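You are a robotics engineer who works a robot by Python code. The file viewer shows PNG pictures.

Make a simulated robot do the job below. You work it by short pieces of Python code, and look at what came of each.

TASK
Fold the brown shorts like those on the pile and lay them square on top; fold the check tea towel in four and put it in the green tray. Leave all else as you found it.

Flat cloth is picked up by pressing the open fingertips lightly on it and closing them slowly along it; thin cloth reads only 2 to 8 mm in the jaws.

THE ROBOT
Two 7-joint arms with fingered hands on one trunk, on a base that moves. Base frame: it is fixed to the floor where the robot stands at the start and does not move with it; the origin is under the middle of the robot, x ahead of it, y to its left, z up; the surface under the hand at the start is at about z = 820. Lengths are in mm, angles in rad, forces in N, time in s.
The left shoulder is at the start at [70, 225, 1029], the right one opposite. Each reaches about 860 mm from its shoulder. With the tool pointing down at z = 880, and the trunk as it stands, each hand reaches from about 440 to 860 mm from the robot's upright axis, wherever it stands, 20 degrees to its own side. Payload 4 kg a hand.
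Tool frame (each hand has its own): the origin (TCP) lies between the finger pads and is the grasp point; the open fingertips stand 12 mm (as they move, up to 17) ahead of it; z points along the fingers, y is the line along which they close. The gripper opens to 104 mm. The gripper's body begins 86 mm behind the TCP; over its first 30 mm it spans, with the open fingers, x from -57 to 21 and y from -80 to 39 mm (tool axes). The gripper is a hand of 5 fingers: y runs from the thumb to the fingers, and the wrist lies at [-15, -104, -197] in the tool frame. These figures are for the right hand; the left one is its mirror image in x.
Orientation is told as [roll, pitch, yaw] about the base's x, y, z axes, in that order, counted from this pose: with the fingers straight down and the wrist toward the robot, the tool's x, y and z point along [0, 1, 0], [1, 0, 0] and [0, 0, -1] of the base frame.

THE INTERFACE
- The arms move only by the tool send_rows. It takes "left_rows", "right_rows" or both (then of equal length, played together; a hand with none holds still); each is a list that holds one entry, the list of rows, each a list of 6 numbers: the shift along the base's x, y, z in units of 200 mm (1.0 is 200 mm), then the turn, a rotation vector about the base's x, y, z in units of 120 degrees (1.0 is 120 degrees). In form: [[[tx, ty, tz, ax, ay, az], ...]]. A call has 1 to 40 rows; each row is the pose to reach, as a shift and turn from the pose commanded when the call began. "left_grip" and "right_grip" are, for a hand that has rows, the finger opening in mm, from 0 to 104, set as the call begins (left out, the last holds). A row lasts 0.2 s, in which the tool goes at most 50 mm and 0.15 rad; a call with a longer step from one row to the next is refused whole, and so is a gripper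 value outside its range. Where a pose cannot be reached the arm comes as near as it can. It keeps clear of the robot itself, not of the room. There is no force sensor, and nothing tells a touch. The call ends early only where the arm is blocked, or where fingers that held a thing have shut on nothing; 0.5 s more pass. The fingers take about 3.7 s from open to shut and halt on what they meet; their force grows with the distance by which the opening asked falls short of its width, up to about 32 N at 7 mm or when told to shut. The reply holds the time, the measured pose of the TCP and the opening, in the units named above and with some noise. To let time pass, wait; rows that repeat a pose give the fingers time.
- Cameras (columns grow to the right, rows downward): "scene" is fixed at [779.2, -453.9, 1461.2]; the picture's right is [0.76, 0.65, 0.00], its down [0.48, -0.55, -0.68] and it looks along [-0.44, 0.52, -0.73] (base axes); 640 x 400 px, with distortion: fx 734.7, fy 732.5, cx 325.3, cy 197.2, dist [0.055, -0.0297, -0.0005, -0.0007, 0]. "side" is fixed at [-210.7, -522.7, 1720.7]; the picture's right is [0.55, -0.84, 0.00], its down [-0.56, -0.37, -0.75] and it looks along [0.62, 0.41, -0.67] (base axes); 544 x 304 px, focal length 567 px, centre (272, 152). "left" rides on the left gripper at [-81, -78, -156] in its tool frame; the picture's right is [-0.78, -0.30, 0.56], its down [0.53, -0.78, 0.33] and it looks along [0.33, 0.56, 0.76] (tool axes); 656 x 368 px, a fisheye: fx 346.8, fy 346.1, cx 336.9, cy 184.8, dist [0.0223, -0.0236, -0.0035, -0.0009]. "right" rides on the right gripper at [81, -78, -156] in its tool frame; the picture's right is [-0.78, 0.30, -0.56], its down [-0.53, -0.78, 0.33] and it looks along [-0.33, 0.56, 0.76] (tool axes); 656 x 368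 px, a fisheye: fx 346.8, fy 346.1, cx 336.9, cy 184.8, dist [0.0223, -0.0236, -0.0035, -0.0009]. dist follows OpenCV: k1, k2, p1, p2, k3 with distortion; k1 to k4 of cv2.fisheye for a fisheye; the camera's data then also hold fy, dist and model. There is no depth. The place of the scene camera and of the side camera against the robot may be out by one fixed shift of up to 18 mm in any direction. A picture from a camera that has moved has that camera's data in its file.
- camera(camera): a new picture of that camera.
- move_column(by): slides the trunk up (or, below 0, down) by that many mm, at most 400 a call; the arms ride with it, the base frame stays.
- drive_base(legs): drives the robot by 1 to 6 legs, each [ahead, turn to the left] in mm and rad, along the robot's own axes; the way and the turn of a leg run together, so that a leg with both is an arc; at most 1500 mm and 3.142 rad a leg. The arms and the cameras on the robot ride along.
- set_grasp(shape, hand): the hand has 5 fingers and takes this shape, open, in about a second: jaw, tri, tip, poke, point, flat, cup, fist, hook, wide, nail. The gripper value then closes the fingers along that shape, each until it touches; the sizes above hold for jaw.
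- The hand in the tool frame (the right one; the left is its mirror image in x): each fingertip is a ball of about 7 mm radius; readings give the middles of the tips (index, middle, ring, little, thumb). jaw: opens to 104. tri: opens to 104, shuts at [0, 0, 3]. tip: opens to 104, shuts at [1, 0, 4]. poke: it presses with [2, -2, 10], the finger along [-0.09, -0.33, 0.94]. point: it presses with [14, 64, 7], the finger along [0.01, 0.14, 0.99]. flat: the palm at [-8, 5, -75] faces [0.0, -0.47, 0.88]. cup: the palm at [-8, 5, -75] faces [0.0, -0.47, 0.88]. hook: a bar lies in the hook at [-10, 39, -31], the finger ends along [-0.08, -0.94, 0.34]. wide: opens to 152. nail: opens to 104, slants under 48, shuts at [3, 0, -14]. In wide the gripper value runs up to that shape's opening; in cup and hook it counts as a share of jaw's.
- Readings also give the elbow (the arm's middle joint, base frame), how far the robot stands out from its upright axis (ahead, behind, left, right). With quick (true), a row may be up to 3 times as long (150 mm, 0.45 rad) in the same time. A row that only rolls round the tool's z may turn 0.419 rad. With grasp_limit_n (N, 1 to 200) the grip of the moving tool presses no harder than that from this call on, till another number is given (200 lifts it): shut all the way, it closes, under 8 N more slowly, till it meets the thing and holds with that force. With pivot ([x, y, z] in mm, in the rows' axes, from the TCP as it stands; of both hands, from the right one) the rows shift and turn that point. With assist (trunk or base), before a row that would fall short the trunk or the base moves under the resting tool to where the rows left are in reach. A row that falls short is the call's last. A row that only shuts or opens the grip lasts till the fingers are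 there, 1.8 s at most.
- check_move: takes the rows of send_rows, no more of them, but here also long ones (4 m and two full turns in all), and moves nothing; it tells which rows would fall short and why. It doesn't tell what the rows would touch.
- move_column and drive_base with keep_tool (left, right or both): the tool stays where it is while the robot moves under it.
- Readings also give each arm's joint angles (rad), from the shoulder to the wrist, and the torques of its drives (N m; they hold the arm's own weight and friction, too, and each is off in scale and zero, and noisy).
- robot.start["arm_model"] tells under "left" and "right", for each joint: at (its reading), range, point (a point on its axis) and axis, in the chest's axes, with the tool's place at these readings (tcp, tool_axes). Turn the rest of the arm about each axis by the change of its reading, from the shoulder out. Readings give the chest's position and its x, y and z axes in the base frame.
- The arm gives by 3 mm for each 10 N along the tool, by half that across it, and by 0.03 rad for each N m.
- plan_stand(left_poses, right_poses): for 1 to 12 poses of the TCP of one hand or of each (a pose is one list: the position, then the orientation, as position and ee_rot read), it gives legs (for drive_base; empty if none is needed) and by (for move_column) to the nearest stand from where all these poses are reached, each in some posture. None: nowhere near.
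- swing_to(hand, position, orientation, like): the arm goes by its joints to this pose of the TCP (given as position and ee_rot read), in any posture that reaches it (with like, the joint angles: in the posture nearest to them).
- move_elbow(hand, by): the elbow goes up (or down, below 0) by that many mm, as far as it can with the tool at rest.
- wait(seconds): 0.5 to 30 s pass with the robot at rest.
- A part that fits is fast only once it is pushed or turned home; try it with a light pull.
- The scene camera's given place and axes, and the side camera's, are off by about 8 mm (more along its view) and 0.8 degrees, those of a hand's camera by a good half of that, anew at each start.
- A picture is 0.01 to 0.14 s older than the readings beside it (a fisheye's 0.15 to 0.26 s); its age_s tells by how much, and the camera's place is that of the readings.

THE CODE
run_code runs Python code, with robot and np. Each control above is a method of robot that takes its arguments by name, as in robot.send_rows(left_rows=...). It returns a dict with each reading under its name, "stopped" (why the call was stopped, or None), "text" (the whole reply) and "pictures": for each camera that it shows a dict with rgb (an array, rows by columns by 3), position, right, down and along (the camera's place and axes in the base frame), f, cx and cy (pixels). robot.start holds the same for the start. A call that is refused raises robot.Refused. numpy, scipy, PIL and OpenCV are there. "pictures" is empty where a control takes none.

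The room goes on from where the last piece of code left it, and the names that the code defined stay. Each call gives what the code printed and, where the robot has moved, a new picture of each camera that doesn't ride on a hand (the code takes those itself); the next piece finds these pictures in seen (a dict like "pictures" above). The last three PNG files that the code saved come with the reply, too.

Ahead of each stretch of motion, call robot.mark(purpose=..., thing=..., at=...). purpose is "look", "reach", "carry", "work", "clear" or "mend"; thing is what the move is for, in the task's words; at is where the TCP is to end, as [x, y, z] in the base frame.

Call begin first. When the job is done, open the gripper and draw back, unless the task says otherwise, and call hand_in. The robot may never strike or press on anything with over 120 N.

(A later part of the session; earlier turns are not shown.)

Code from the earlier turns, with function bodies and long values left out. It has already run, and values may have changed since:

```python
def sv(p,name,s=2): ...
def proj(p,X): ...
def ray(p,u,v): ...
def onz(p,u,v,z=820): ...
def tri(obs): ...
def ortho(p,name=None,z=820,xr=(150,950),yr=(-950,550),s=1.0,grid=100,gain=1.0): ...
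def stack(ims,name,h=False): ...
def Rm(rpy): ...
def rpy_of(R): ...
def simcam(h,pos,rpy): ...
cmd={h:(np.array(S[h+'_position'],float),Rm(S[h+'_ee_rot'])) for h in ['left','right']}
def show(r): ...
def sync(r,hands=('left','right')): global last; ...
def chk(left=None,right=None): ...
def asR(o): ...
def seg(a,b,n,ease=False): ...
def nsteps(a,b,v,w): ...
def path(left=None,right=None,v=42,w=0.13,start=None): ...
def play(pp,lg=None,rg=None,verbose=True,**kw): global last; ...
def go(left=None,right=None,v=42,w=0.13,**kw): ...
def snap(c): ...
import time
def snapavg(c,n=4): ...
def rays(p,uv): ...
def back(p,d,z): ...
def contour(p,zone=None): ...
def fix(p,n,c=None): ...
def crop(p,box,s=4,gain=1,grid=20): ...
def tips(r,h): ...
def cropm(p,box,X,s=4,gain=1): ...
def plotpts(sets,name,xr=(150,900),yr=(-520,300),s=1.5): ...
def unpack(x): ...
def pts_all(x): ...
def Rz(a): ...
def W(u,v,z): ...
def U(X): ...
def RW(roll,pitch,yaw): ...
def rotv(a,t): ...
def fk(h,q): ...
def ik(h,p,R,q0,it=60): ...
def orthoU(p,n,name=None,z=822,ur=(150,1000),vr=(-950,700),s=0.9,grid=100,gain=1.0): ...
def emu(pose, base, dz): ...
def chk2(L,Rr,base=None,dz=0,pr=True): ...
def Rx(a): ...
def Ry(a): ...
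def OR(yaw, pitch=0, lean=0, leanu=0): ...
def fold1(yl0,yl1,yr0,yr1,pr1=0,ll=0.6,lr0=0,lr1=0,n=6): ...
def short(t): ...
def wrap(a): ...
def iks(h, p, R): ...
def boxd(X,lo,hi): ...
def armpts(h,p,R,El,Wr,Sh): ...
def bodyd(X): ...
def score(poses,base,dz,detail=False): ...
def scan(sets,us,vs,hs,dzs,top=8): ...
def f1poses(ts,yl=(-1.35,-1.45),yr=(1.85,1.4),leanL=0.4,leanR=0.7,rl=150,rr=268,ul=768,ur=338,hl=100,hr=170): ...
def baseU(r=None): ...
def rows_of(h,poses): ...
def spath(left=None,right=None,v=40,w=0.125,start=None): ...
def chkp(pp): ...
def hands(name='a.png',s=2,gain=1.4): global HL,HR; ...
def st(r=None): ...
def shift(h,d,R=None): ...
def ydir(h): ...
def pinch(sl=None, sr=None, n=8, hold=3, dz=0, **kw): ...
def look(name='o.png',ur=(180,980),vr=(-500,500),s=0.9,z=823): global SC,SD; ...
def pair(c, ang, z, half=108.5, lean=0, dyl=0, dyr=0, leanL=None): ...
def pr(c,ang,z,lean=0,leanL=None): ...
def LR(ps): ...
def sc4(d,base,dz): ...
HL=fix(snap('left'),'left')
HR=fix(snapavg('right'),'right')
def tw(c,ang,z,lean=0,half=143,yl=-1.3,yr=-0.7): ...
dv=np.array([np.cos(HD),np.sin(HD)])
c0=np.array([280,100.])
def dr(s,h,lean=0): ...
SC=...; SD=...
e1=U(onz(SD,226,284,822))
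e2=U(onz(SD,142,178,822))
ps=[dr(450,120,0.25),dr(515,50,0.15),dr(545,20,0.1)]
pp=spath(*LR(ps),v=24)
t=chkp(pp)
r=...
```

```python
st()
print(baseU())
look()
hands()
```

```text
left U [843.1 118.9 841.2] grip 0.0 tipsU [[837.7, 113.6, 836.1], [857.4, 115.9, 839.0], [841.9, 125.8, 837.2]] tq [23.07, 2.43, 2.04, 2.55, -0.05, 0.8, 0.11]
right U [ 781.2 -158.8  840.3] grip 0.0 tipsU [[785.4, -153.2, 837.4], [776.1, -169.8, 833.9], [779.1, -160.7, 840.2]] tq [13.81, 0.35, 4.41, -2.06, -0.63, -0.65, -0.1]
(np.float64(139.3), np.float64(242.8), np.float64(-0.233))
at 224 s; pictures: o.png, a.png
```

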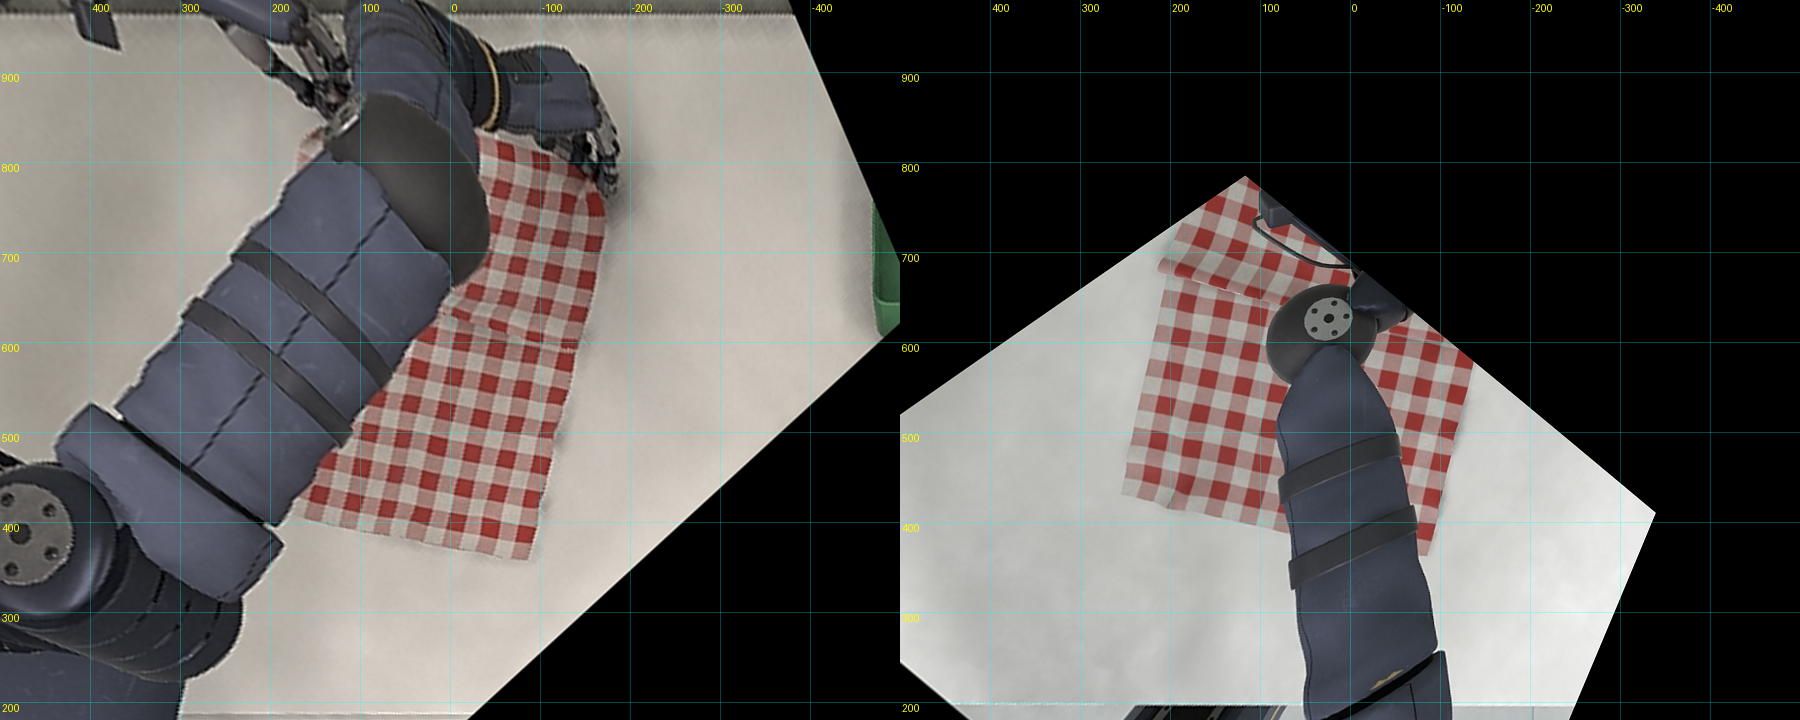

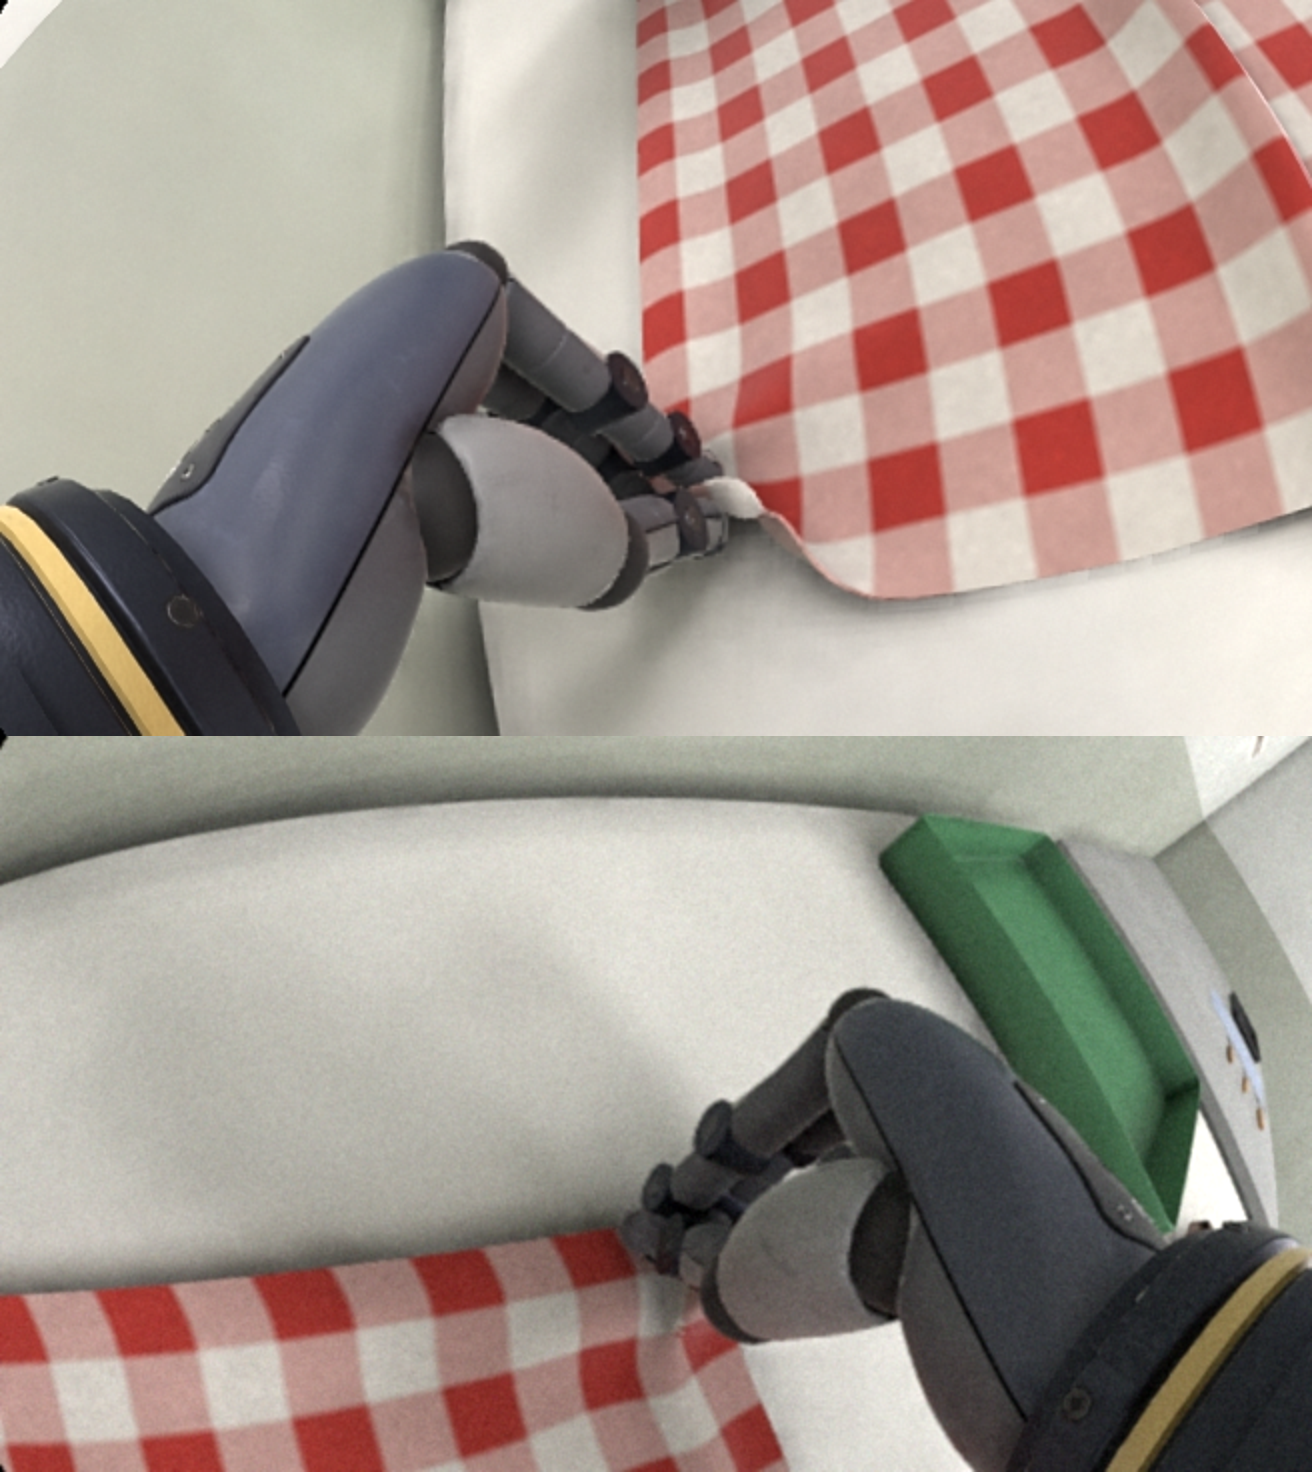

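```python
def ext(h,pose):
    p,R=pose
    sx=1 if h=='right' else -1
    pts=[]
    for x in(-58,24):
        for y in(-40,40):
            for z in(-129,-15): pts.append((sx*x,y,z))
    pts+= [(sx*-15-45,-104,-197),(sx*-15+45,-104,-197),(sx*81,-78,-156)]
    P=np.array([U(p+R@np.array(q)) for q in pts])
    return P[:,0].max().round(), P[:,2].min().round()
for s,l in[(545,0.1),(600,0.1),(600,-0.1),(600,-0.2),(605,-0.25),(610,-0.3)]:
    d=dr(s,22,l)
    print(s,l,type(d))
    for h in('left','right'):
        pz=d[h] if isinstance(d,dict) else d[0 if h=='left' else 1]
        print('  ',h,np.round(U(pz[0])),np.round(U(pz[1][:,2]*100+pz[0])-U(pz[0])),ext(h,pz))
```

```text
545 0.1 <class 'dict'>
   left [843. 121. 843.] [  10.   -2. -100.] (np.float64(901.0), np.float64(855.0))
   right [ 781. -158.  843.] [  10.   -2. -100.] (np.float64(822.0), np.float64(851.0))
600 0.1 <class 'dict'>
   left [897. 109. 843.] [  10.   -2. -100.] (np.float64(955.0), np.float64(855.0))
   right [ 834. -170.  843.] [  10.   -2. -100.] (np.float64(876.0), np.float64(851.0))
600 -0.1 <class 'dict'>
   left [897. 109. 843.] [ -10.    2. -100.] (np.float64(970.0), np.float64(851.0))
   right [ 834. -170.  843.] [ -10.    2. -100.] (np.float64(890.0), np.float64(853.0))
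600 -0.2 <class 'dict'>
   left [897. 109. 843.] [-19.   4. -98.] (np.float64(989.0), np.float64(844.0))
   right [ 834. -170.  843.] [-19.   4. -98.] (np.float64(902.0), np.float64(849.0))
605 -0.25 <class 'dict'>
   left [902. 108. 843.] [-24.   5. -97.] (np.float64(1003.0), np.float64(841.0))
   right [ 839. -172.  843.] [-24.   5. -97.] (np.float64(912.0), np.float64(846.0))
610 -0.3 <class 'dict'>
   left [907. 106. 843.] [-29.   6. -96.] (np.float64(1017.0), np.float64(838.0))
   right [ 844. -173.  843.] [-29.   6. -96.] (np.float64(923.0), np.float64(844.0))
at 224 s; pictures: none, as the robot has not moved
```

```python
for s,l in[(600,0.3),(605,0.35),(610,0.4),(610,0.45)]:
    d=dr(s,22,l)
    print(s,l,[ (h,np.round(U(d[h][0])),ext(h,d[h])) for h in d])
    pp=spath(*LR([d]),v=20) if isinstance(LR([d]),tuple) else spath(**LR([d]),v=20)
    print(chkp(pp))
print(LR([d]).__class__)
```

```text
600 0.3 [('left', array([897., 109., 843.]), (np.float64(949.0), np.float64(847.0))), ('right', array([ 834., -170.,  843.]), (np.float64(871.0), np.float64(837.0)))]
left hand would fall short: row 3 (row 3: the arm is stretched; short by 17.0 mm and 0.052 rad
605 0.35 [('left', array([902., 108., 843.]), (np.float64(953.0), np.float64(845.0))), ('right', array([ 839., -172.,  843.]), (np.float64(875.0), np.float64(834.0)))]
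left hand would fall short: row 4 (row 4: the arm is stretched; short by 10.0 mm and 0.035 rad
610 0.4 [('left', array([907., 106., 843.]), (np.float64(956.0), np.float64(844.0))), ('right', array([ 844., -173.,  843.]), (np.float64(878.0), np.float64(830.0)))]
every row is in reach
610 0.45 [('left', array([907., 106., 843.]), (np.float64(954.0), np.float64(842.0))), ('right', array([ 844., -173.,  843.]), (np.float64(877.0), np.float64(827.0)))]
every row is in reach
<class 'tuple'>
at 224 s; pictures: scene, side
```

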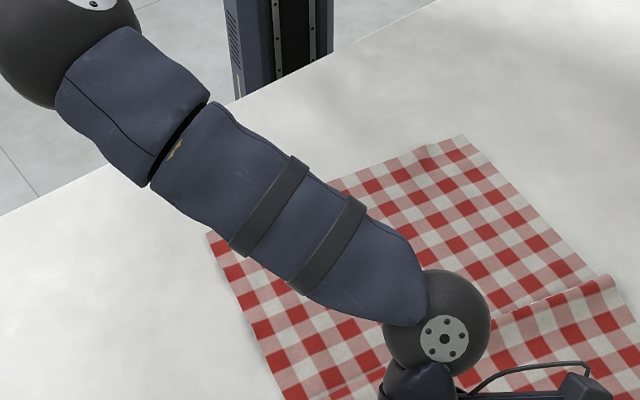

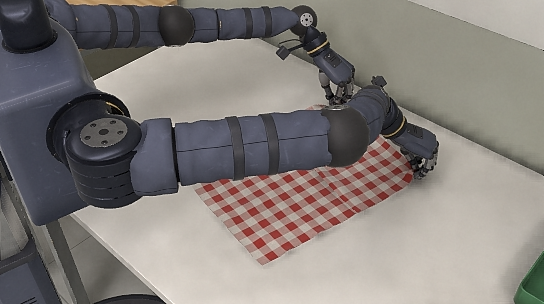

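```python
d={'left':dr(607,22,0.4)['left'],'right':dr(607,22,0.15)['right']}
pp=spath(*LR([d]),v=14,w=0.07)
print(chkp(pp))
if 'every row' in str(chkp(pp)):
    robot.mark(purpose="work",thing="check tea towel",at=[float(x) for x in d['right'][0]])
    play(pp)
look(); hands()
```

```text
every row is in reach
left [909.0, -48.5, 842.4] [0.386, -0.108, -1.714] grip 0.0 q [1.239, -0.005, -0.96, 0.293, 1.564, -0.813, -1.494] elb [614.0, 254.0, 1079.0]
right [800.5, -312.1, 842.8] [0.096, -0.117, -1.093] grip 0.0 q [1.482, 0.274, -2.033, 0.768, 1.026, -0.925, 1.621] elb [423.0, -212.0, 1138.0]
t 225.4 stopped None base [178.5, 215.5, -0.404] chest [178.8, 213.1, 1175.3]
at 225 s; pictures: scene, side, o.png, a.png
```

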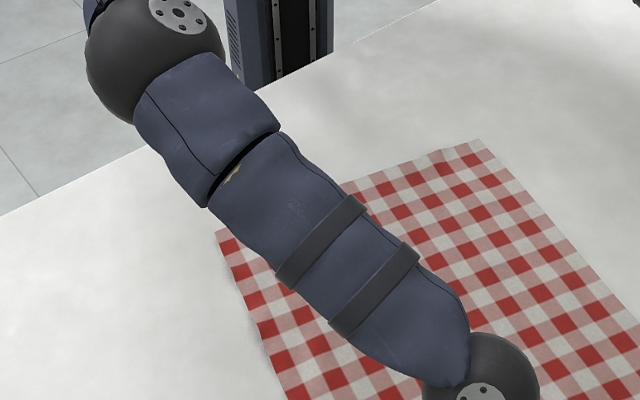

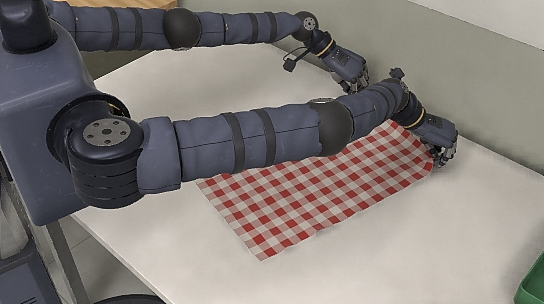

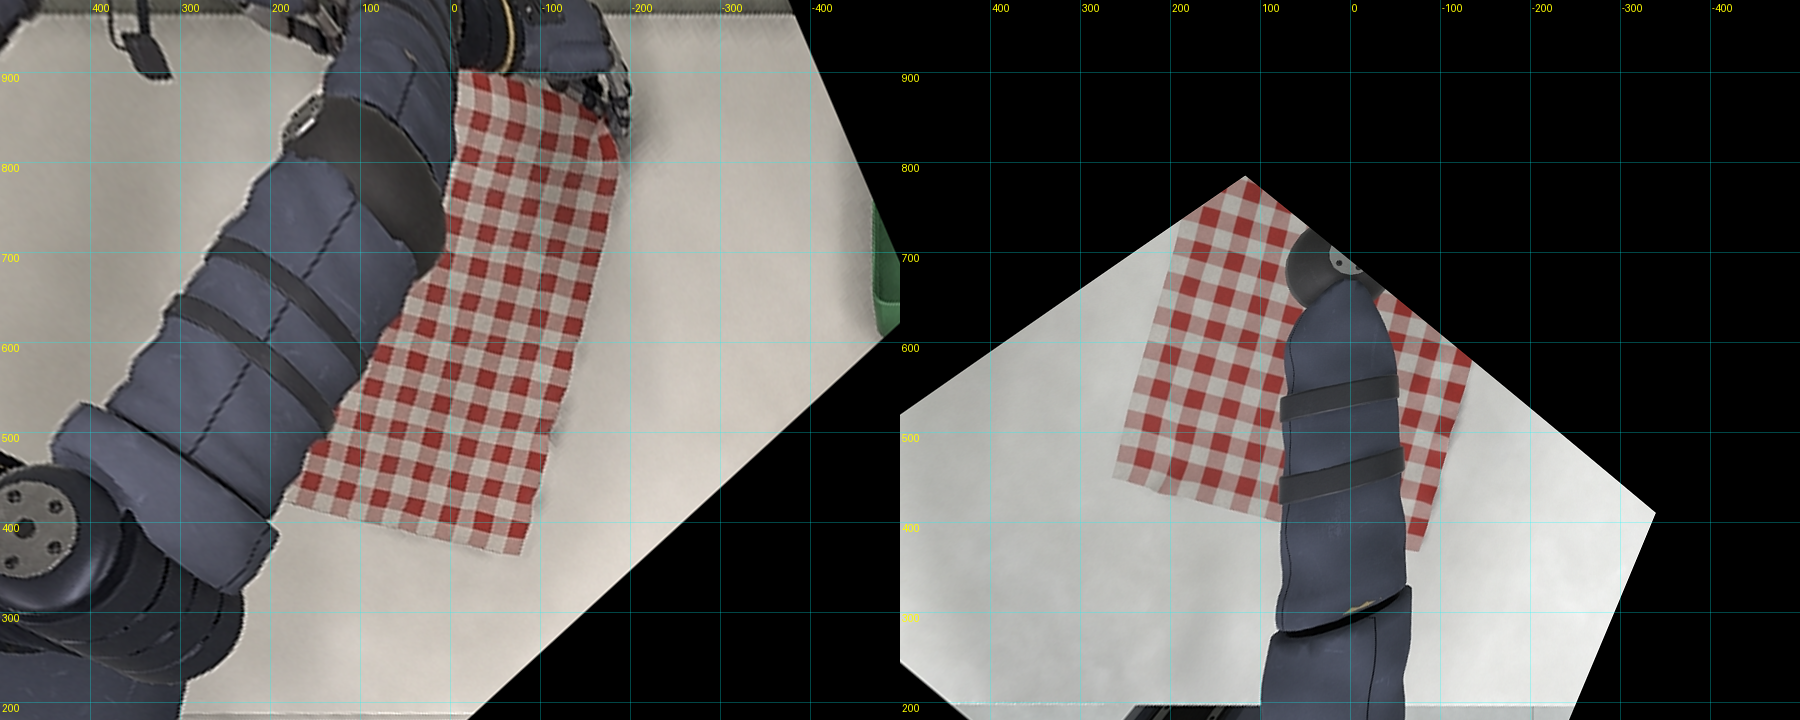

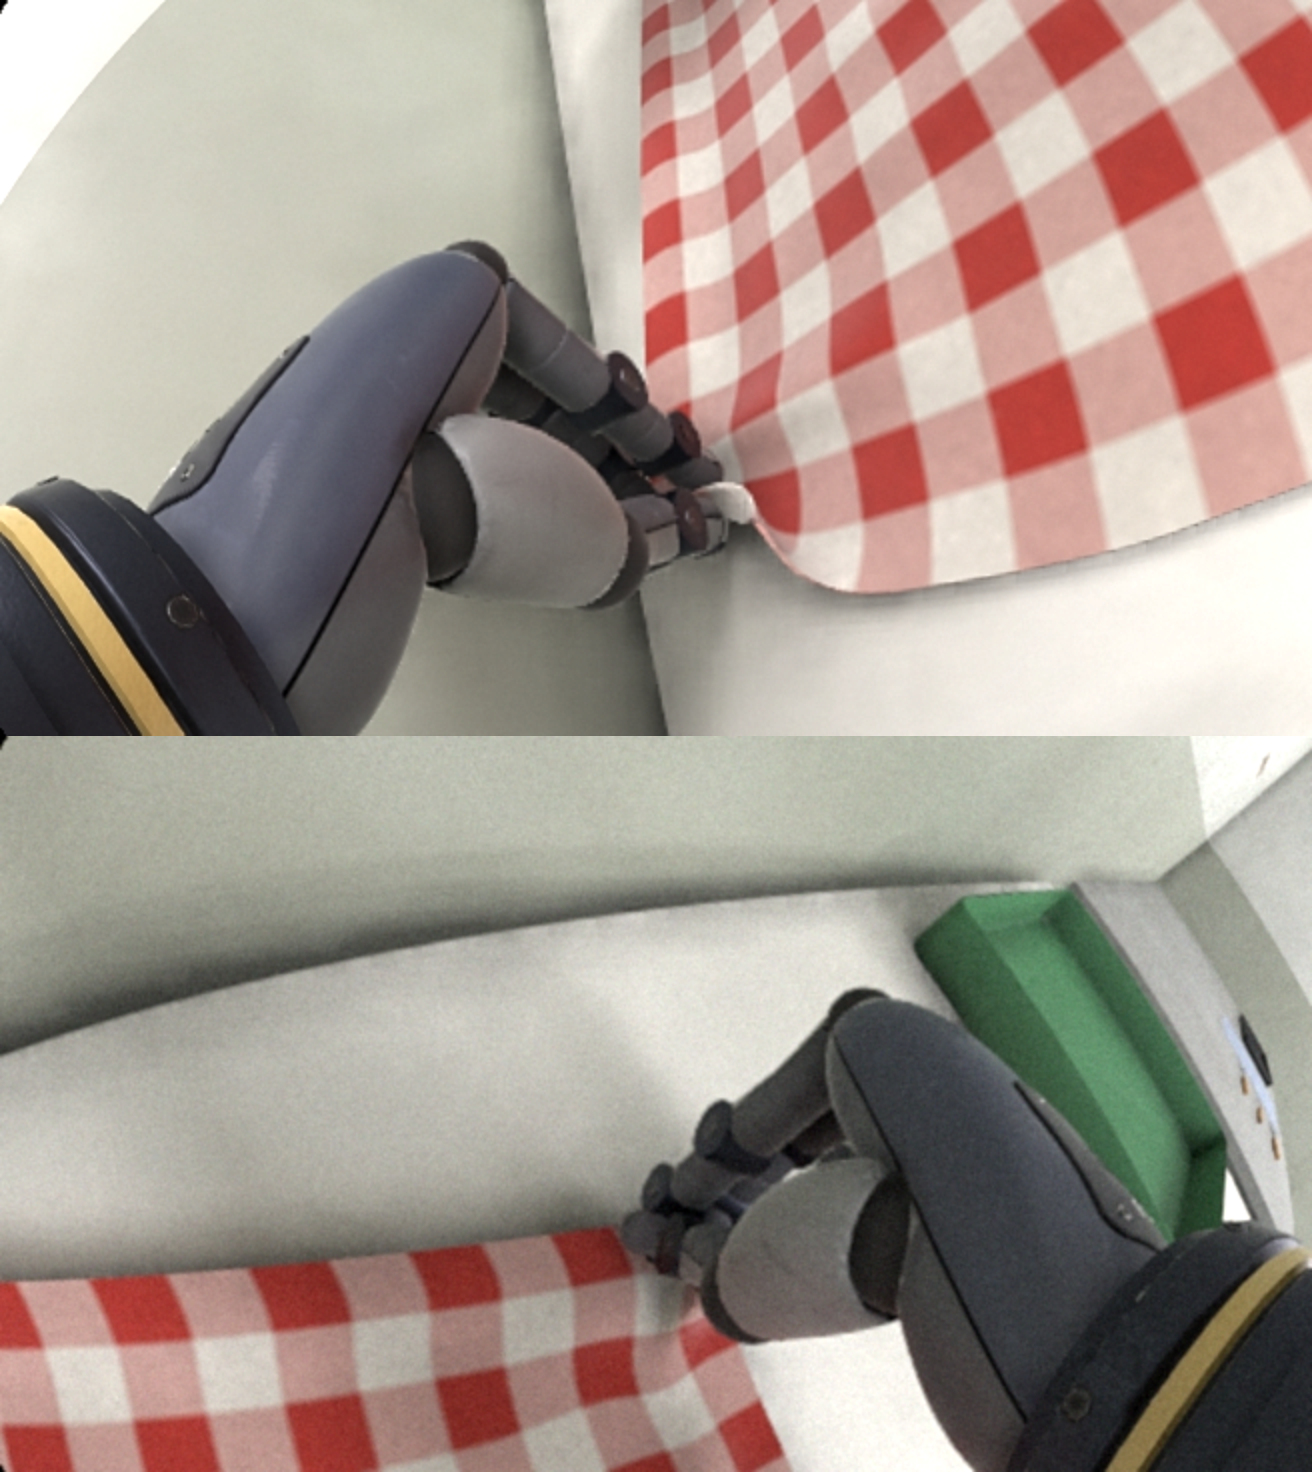

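```python
A1=-0.246
c1=np.array([652,31.])
dv=np.array([np.cos(A1),np.sin(A1)]); nv=np.array([-dv[1],dv[0]])
def P1(h,z,off=152,yaw=0,ds=0):
    q=c1+(nv if h=='left' else -nv)*off+dv*ds
    return (W(q[0],q[1],z),OR(A1+yaw))
# release
l0,r0=cmd['left'],cmd['right']
pp=path([l0],[r0])
robot.mark(purpose="clear",thing="check tea towel",at=[float(x) for x in r0[0]])
r=robot.send_rows(left_rows=[[[0,0,0,0,0,0]]*2+[[0,0,0.005*i,0,0,0] for i in(1,2,3,4)]],right_rows=[[[0,0,0,0,0,0]]*2+[[0,0,0.005*i,0,0,0] for i in(1,2,3,4)]],left_grip=44,right_grip=44)
for h in('left','right'): cmd[h]=(cmd[h][0]+np.array([0,0,4.]),cmd[h][1])
last=r
st()
hands()
l0,r0=cmd['left'],cmd['right']
lu=(l0[0]+W(-12,0,45)-W(0,0,0),l0[1]); ru=(r0[0]+np.array([0,0,45.]),r0[1])
pp=spath([lu,P1('left',960)],[ru,P1('right',960)])
print(chkp(pp))
```

```text
left U [903.7 106.7 846.3] grip 43.2 tipsU [[900.6, 76.9, 843.2], [916.3, 77.7, 849.3], [904.5, 136.2, 840.9]] tq [23.92, 0.42, 1.44, 3.97, 0.46, 0.8, 0.19]
right U [ 841.9 -172.3  846.2] grip 44.9 tipsU [[864.4, -191.4, 846.3], [852.0, -202.8, 845.1], [824.0, -148.9, 839.2]] tq [14.9, 0.05, 3.53, -2.21, -0.49, 0.0, 0.03]
every row is in reach
at 228 s; pictures: scene, side, a.png
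```

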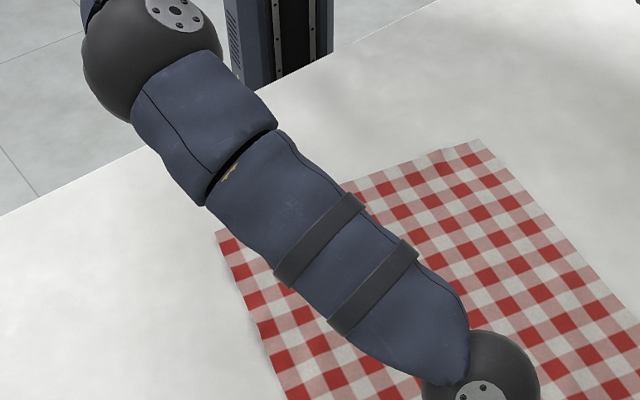

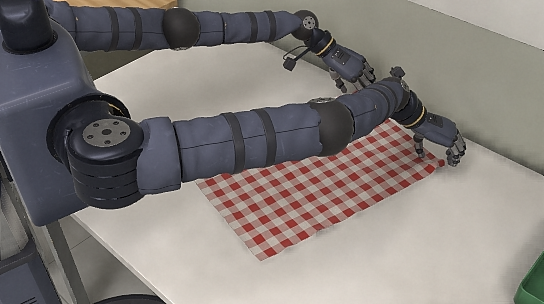

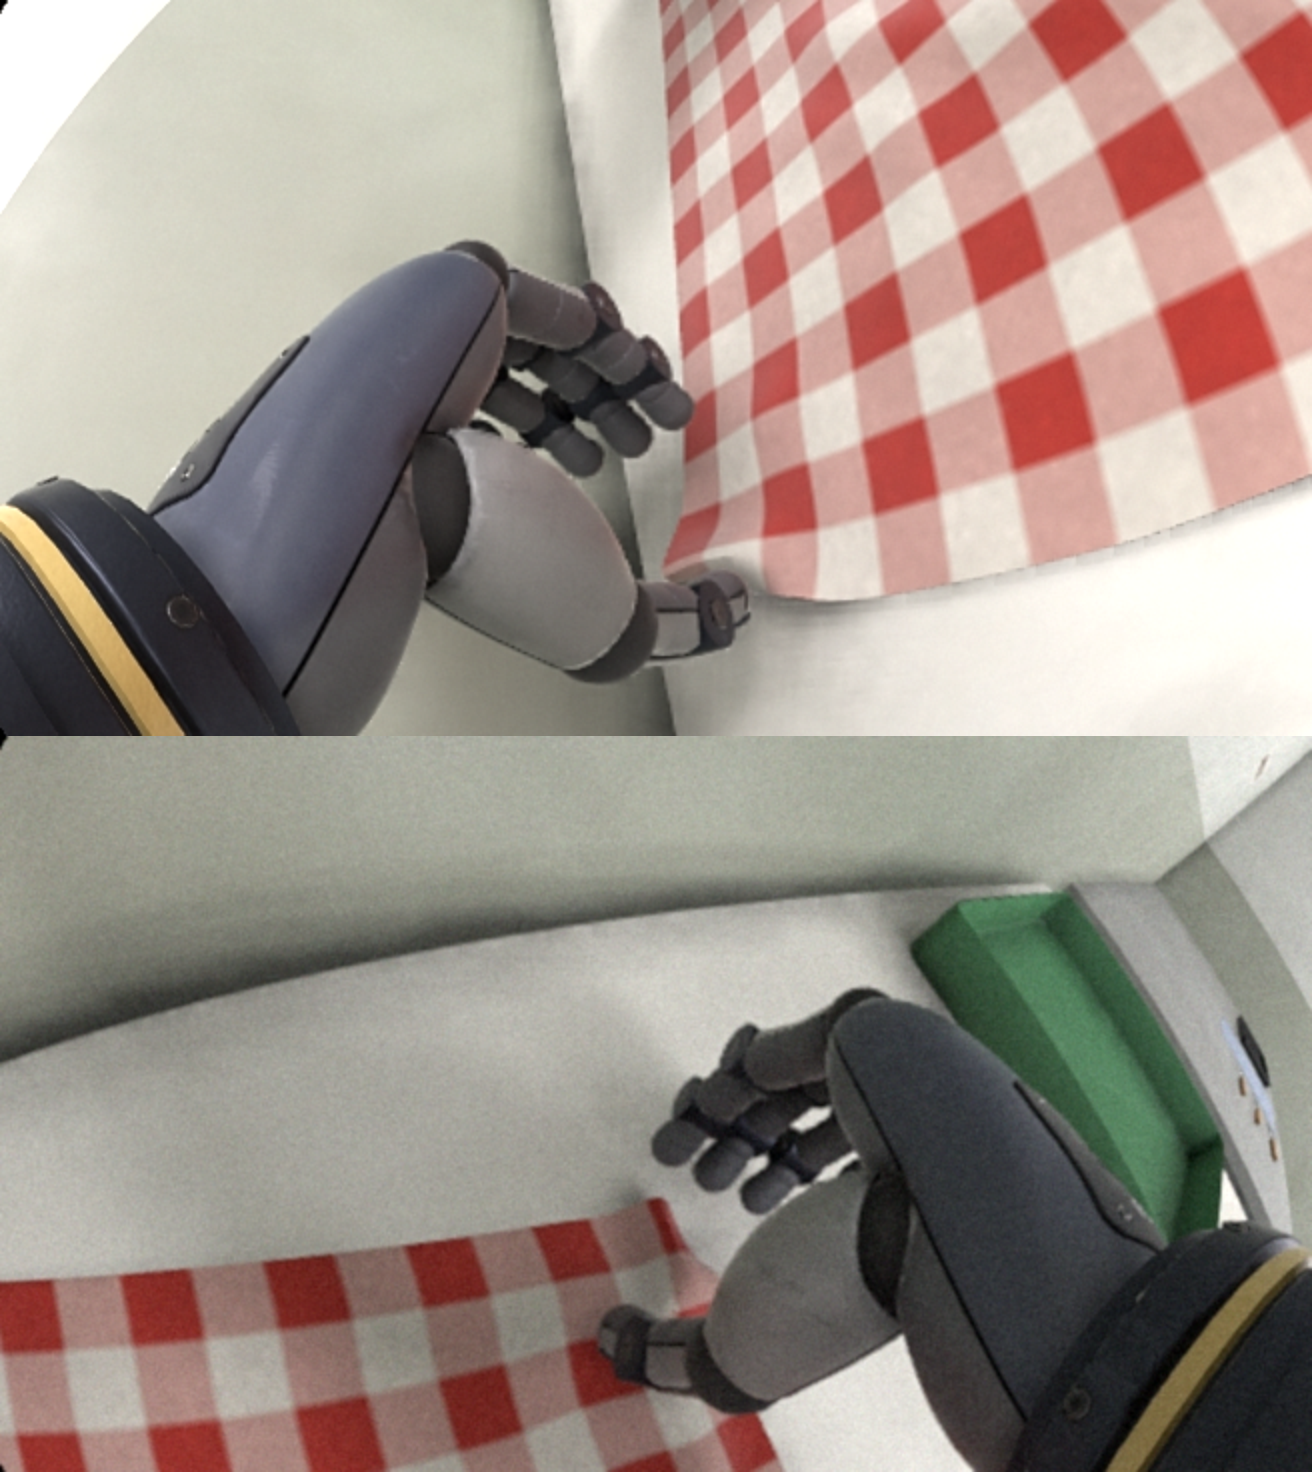

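```python
print([ext('left',p)[0] for p in pp[0]] if isinstance(pp,(tuple,list)) else [ext('left',p)[0] for p in pp['left']])
robot.mark(purpose="reach",thing="check tea towel",at=[float(x) for x in P1('right',830)[0]])
play(pp)
look(); hands()
```

```text
[np.float64(943.0), np.float64(935.0), np.float64(926.0), np.float64(914.0), np.float64(901.0), np.float64(886.0), np.float64(868.0), np.float64(848.0), np.float64(825.0), np.float64(800.0), np.float64(772.0), np.float64(742.0)]
left [709.2, 58.0, 959.9] [0.002, 0.002, -0.419] grip 43.2 q [1.175, 0.485, -1.162, 1.911, 0.681, -1.658, 1.164] elb [642.0, 411.0, 1068.0]
right [586.1, -219.9, 959.6] [-0.002, 0.002, -0.417] grip 44.9 q [1.939, 0.988, -2.087, 2.035, 1.025, -1.018, 1.265] elb [224.0, -339.0, 1238.0]
t 231.5 stopped None base [178.5, 215.5, -0.404] chest [178.6, 212.6, 1176.6]
at 231 s; pictures: scene, side, o.png, a.png
```

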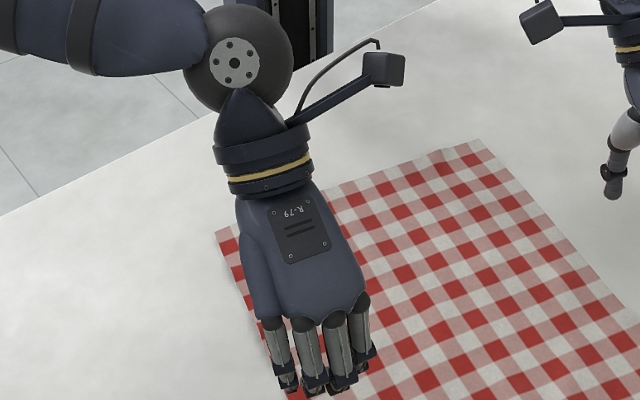

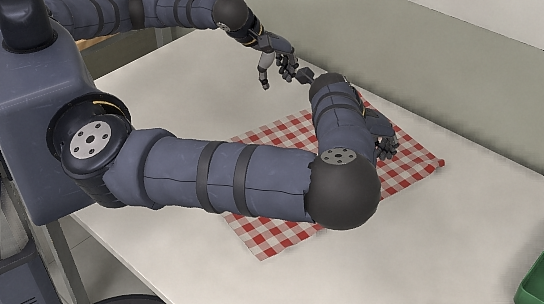

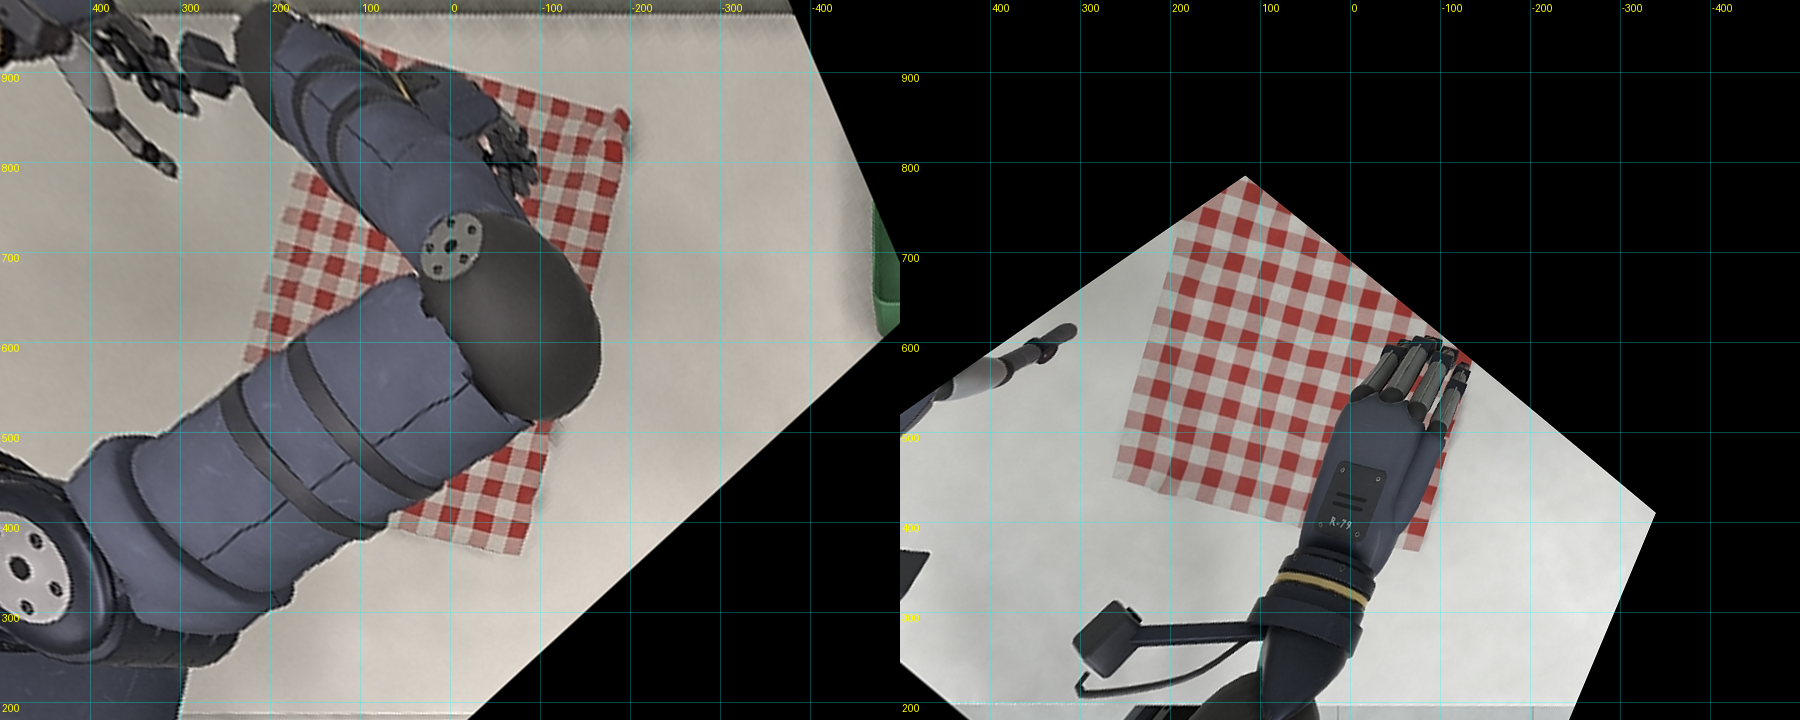

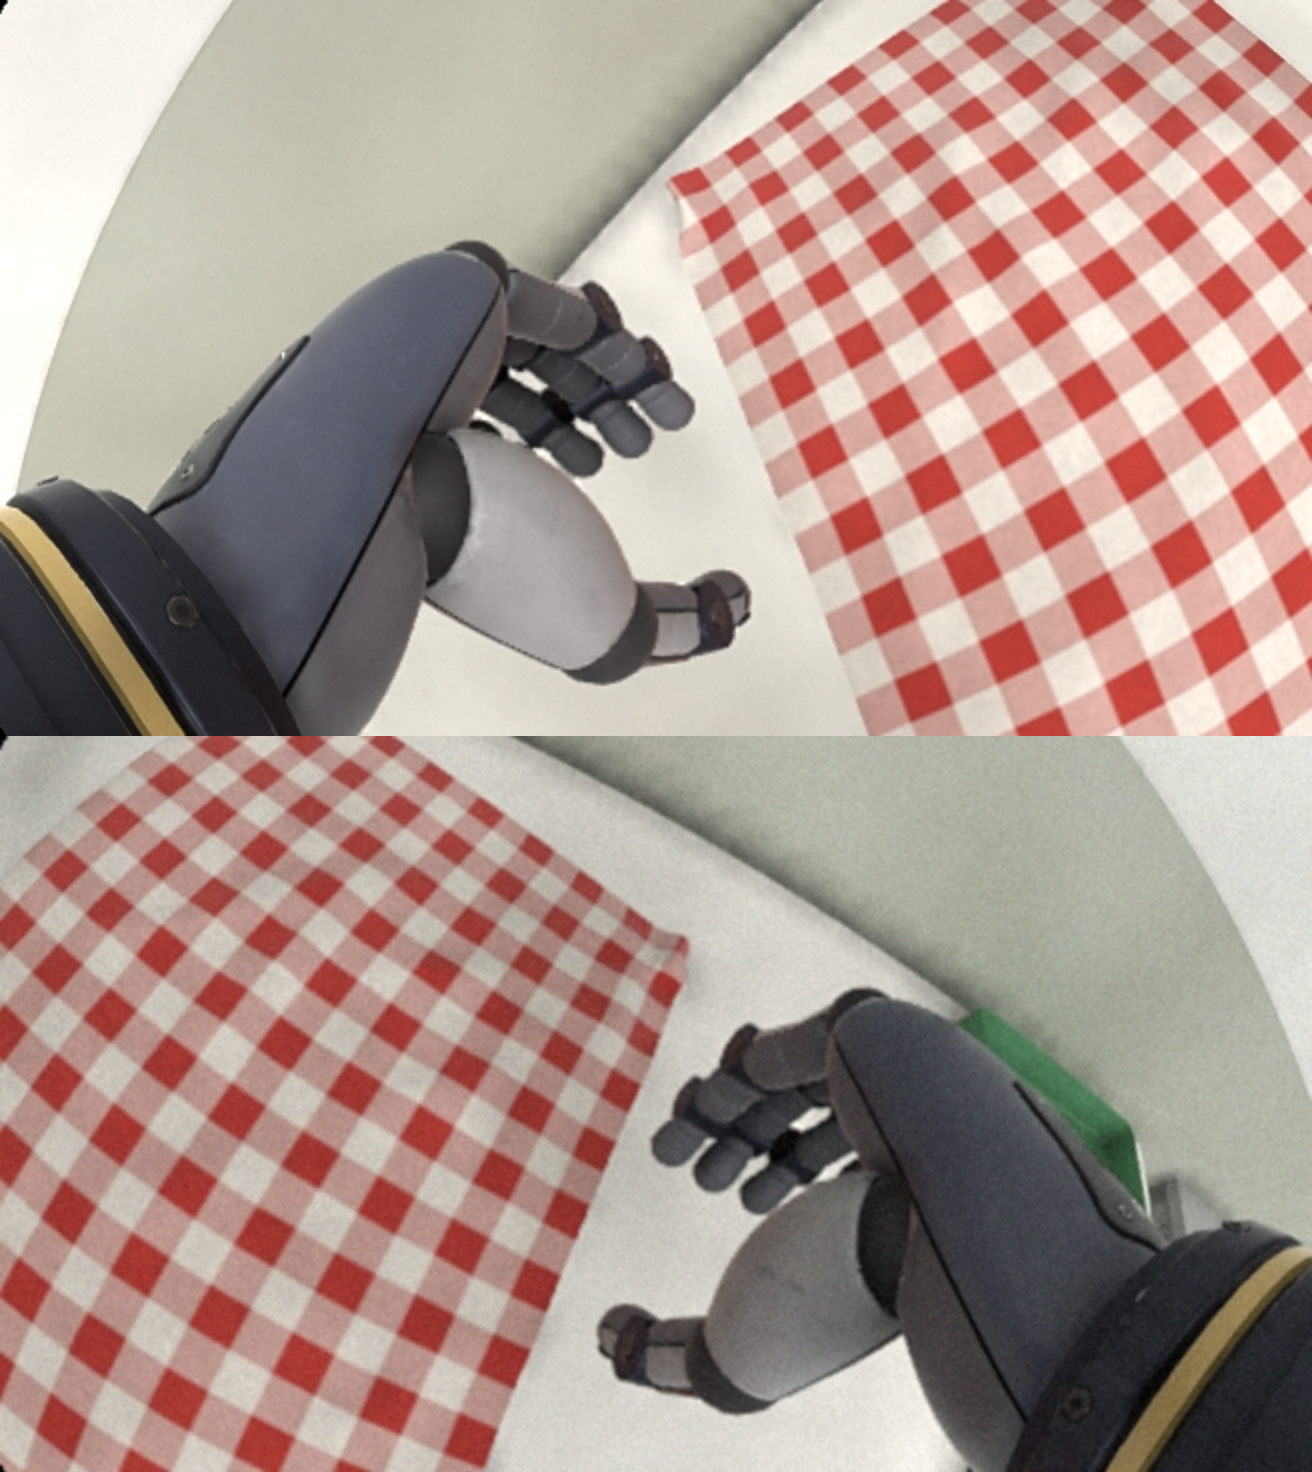

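```python
ims=[orthoU(p,n,z=823,ur=(330,980),vr=(-250,320),s=1.5,grid=50,gain=g) for p,n,g in[(HL,'left',1.0),(HR,'right',1.3),(SC,'scene',1.0)]]
stack(ims[:2],'o.png',975)
stack([ims[2],orthoU(SD,'side',z=823,ur=(330,980),vr=(-250,320),s=1.5,grid=50)],'o2.png',975)
```

```text
at 231 s; pictures: o.png, o2.png
```

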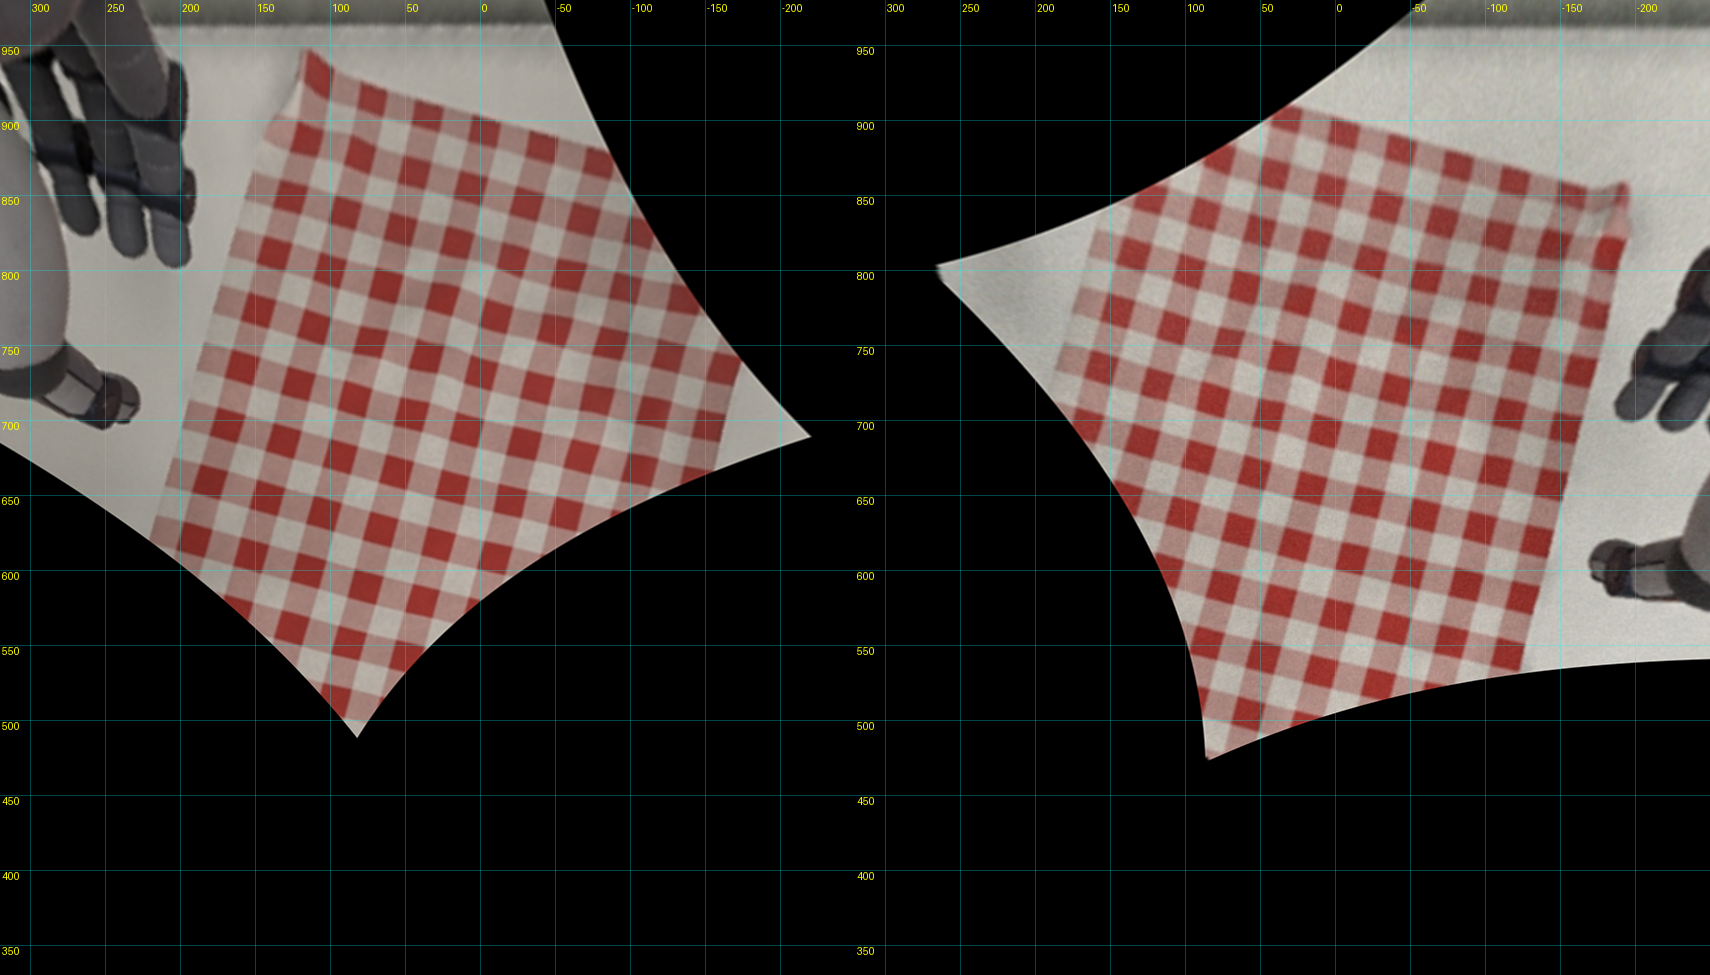

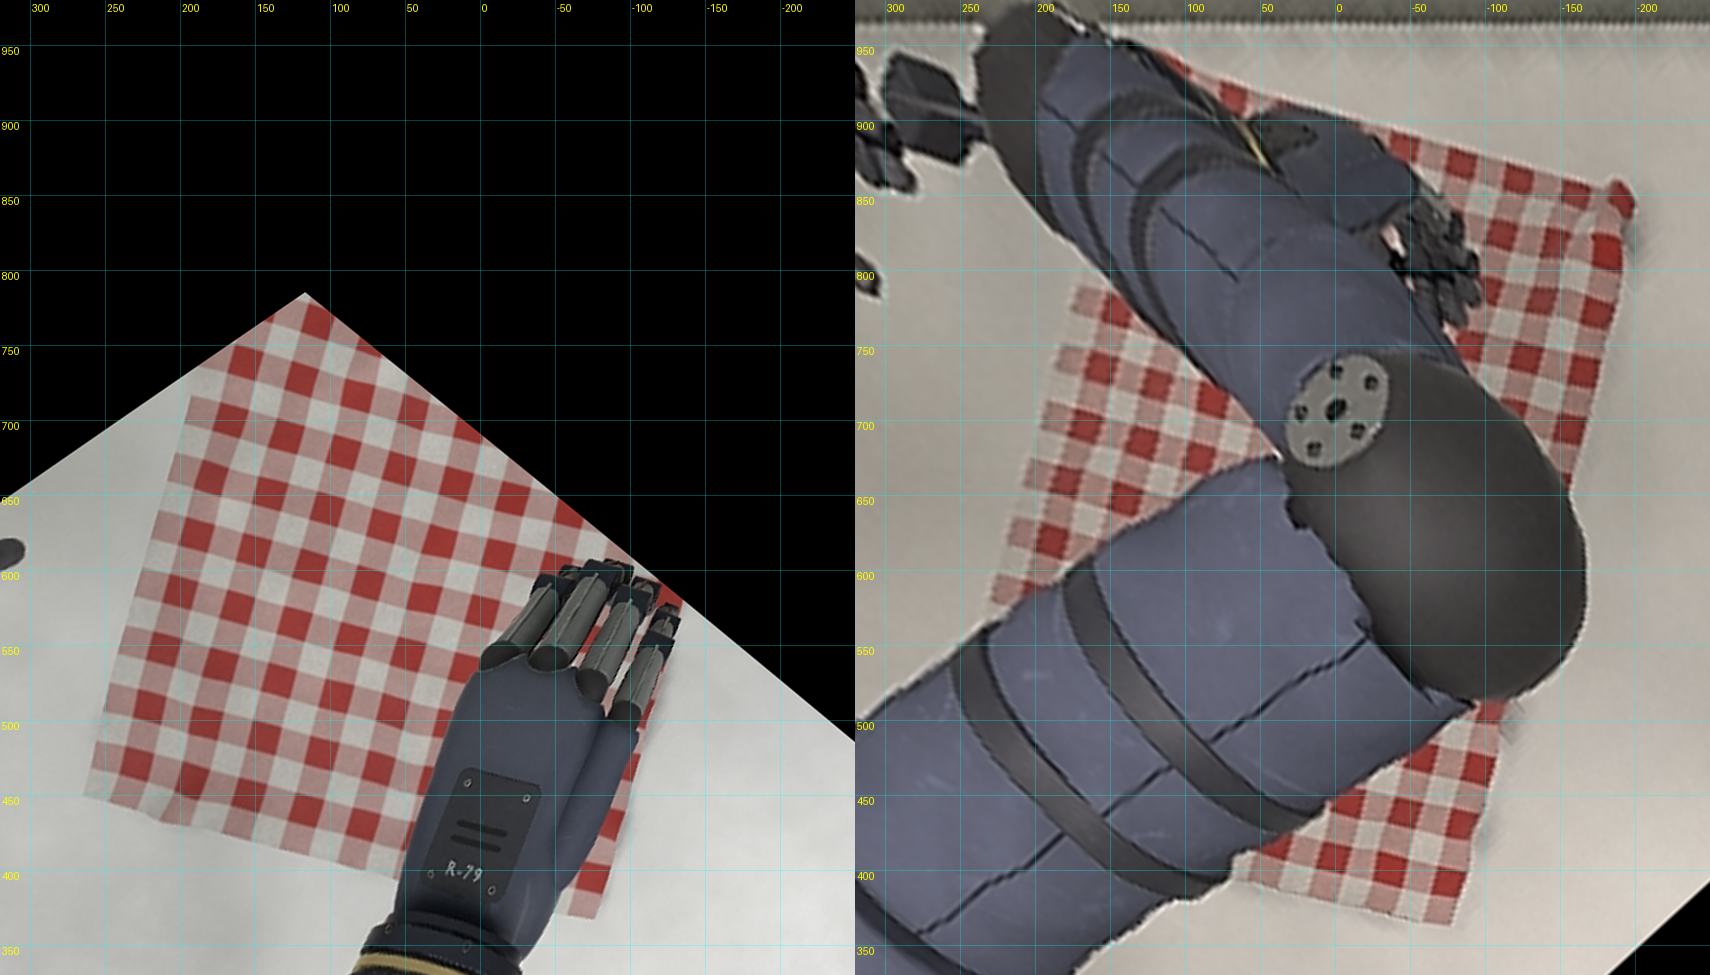

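```python
A1=-0.248
c1=np.array([649.4,30.7])
dv=np.array([np.cos(A1),np.sin(A1)]); nv=np.array([-dv[1],dv[0]])
print(U(P1('left',830)[0]),U(P1('right',830)[0]))
pp=path([P1('left',850)],[P1('right',850)],v=40)
pp2=path([P1('left',830)],[P1('right',830)],v=8,start={'left':P1('left',850),'right':P1('right',850)})
print(type(pp),len(pp))
```

```text
[686.71077742 178.0496043  830.        ] [ 612.08922258 -116.6496043   830.        ]
<class 'dict'> 2
at 231 s; pictures: none, as the robot has not moved
```

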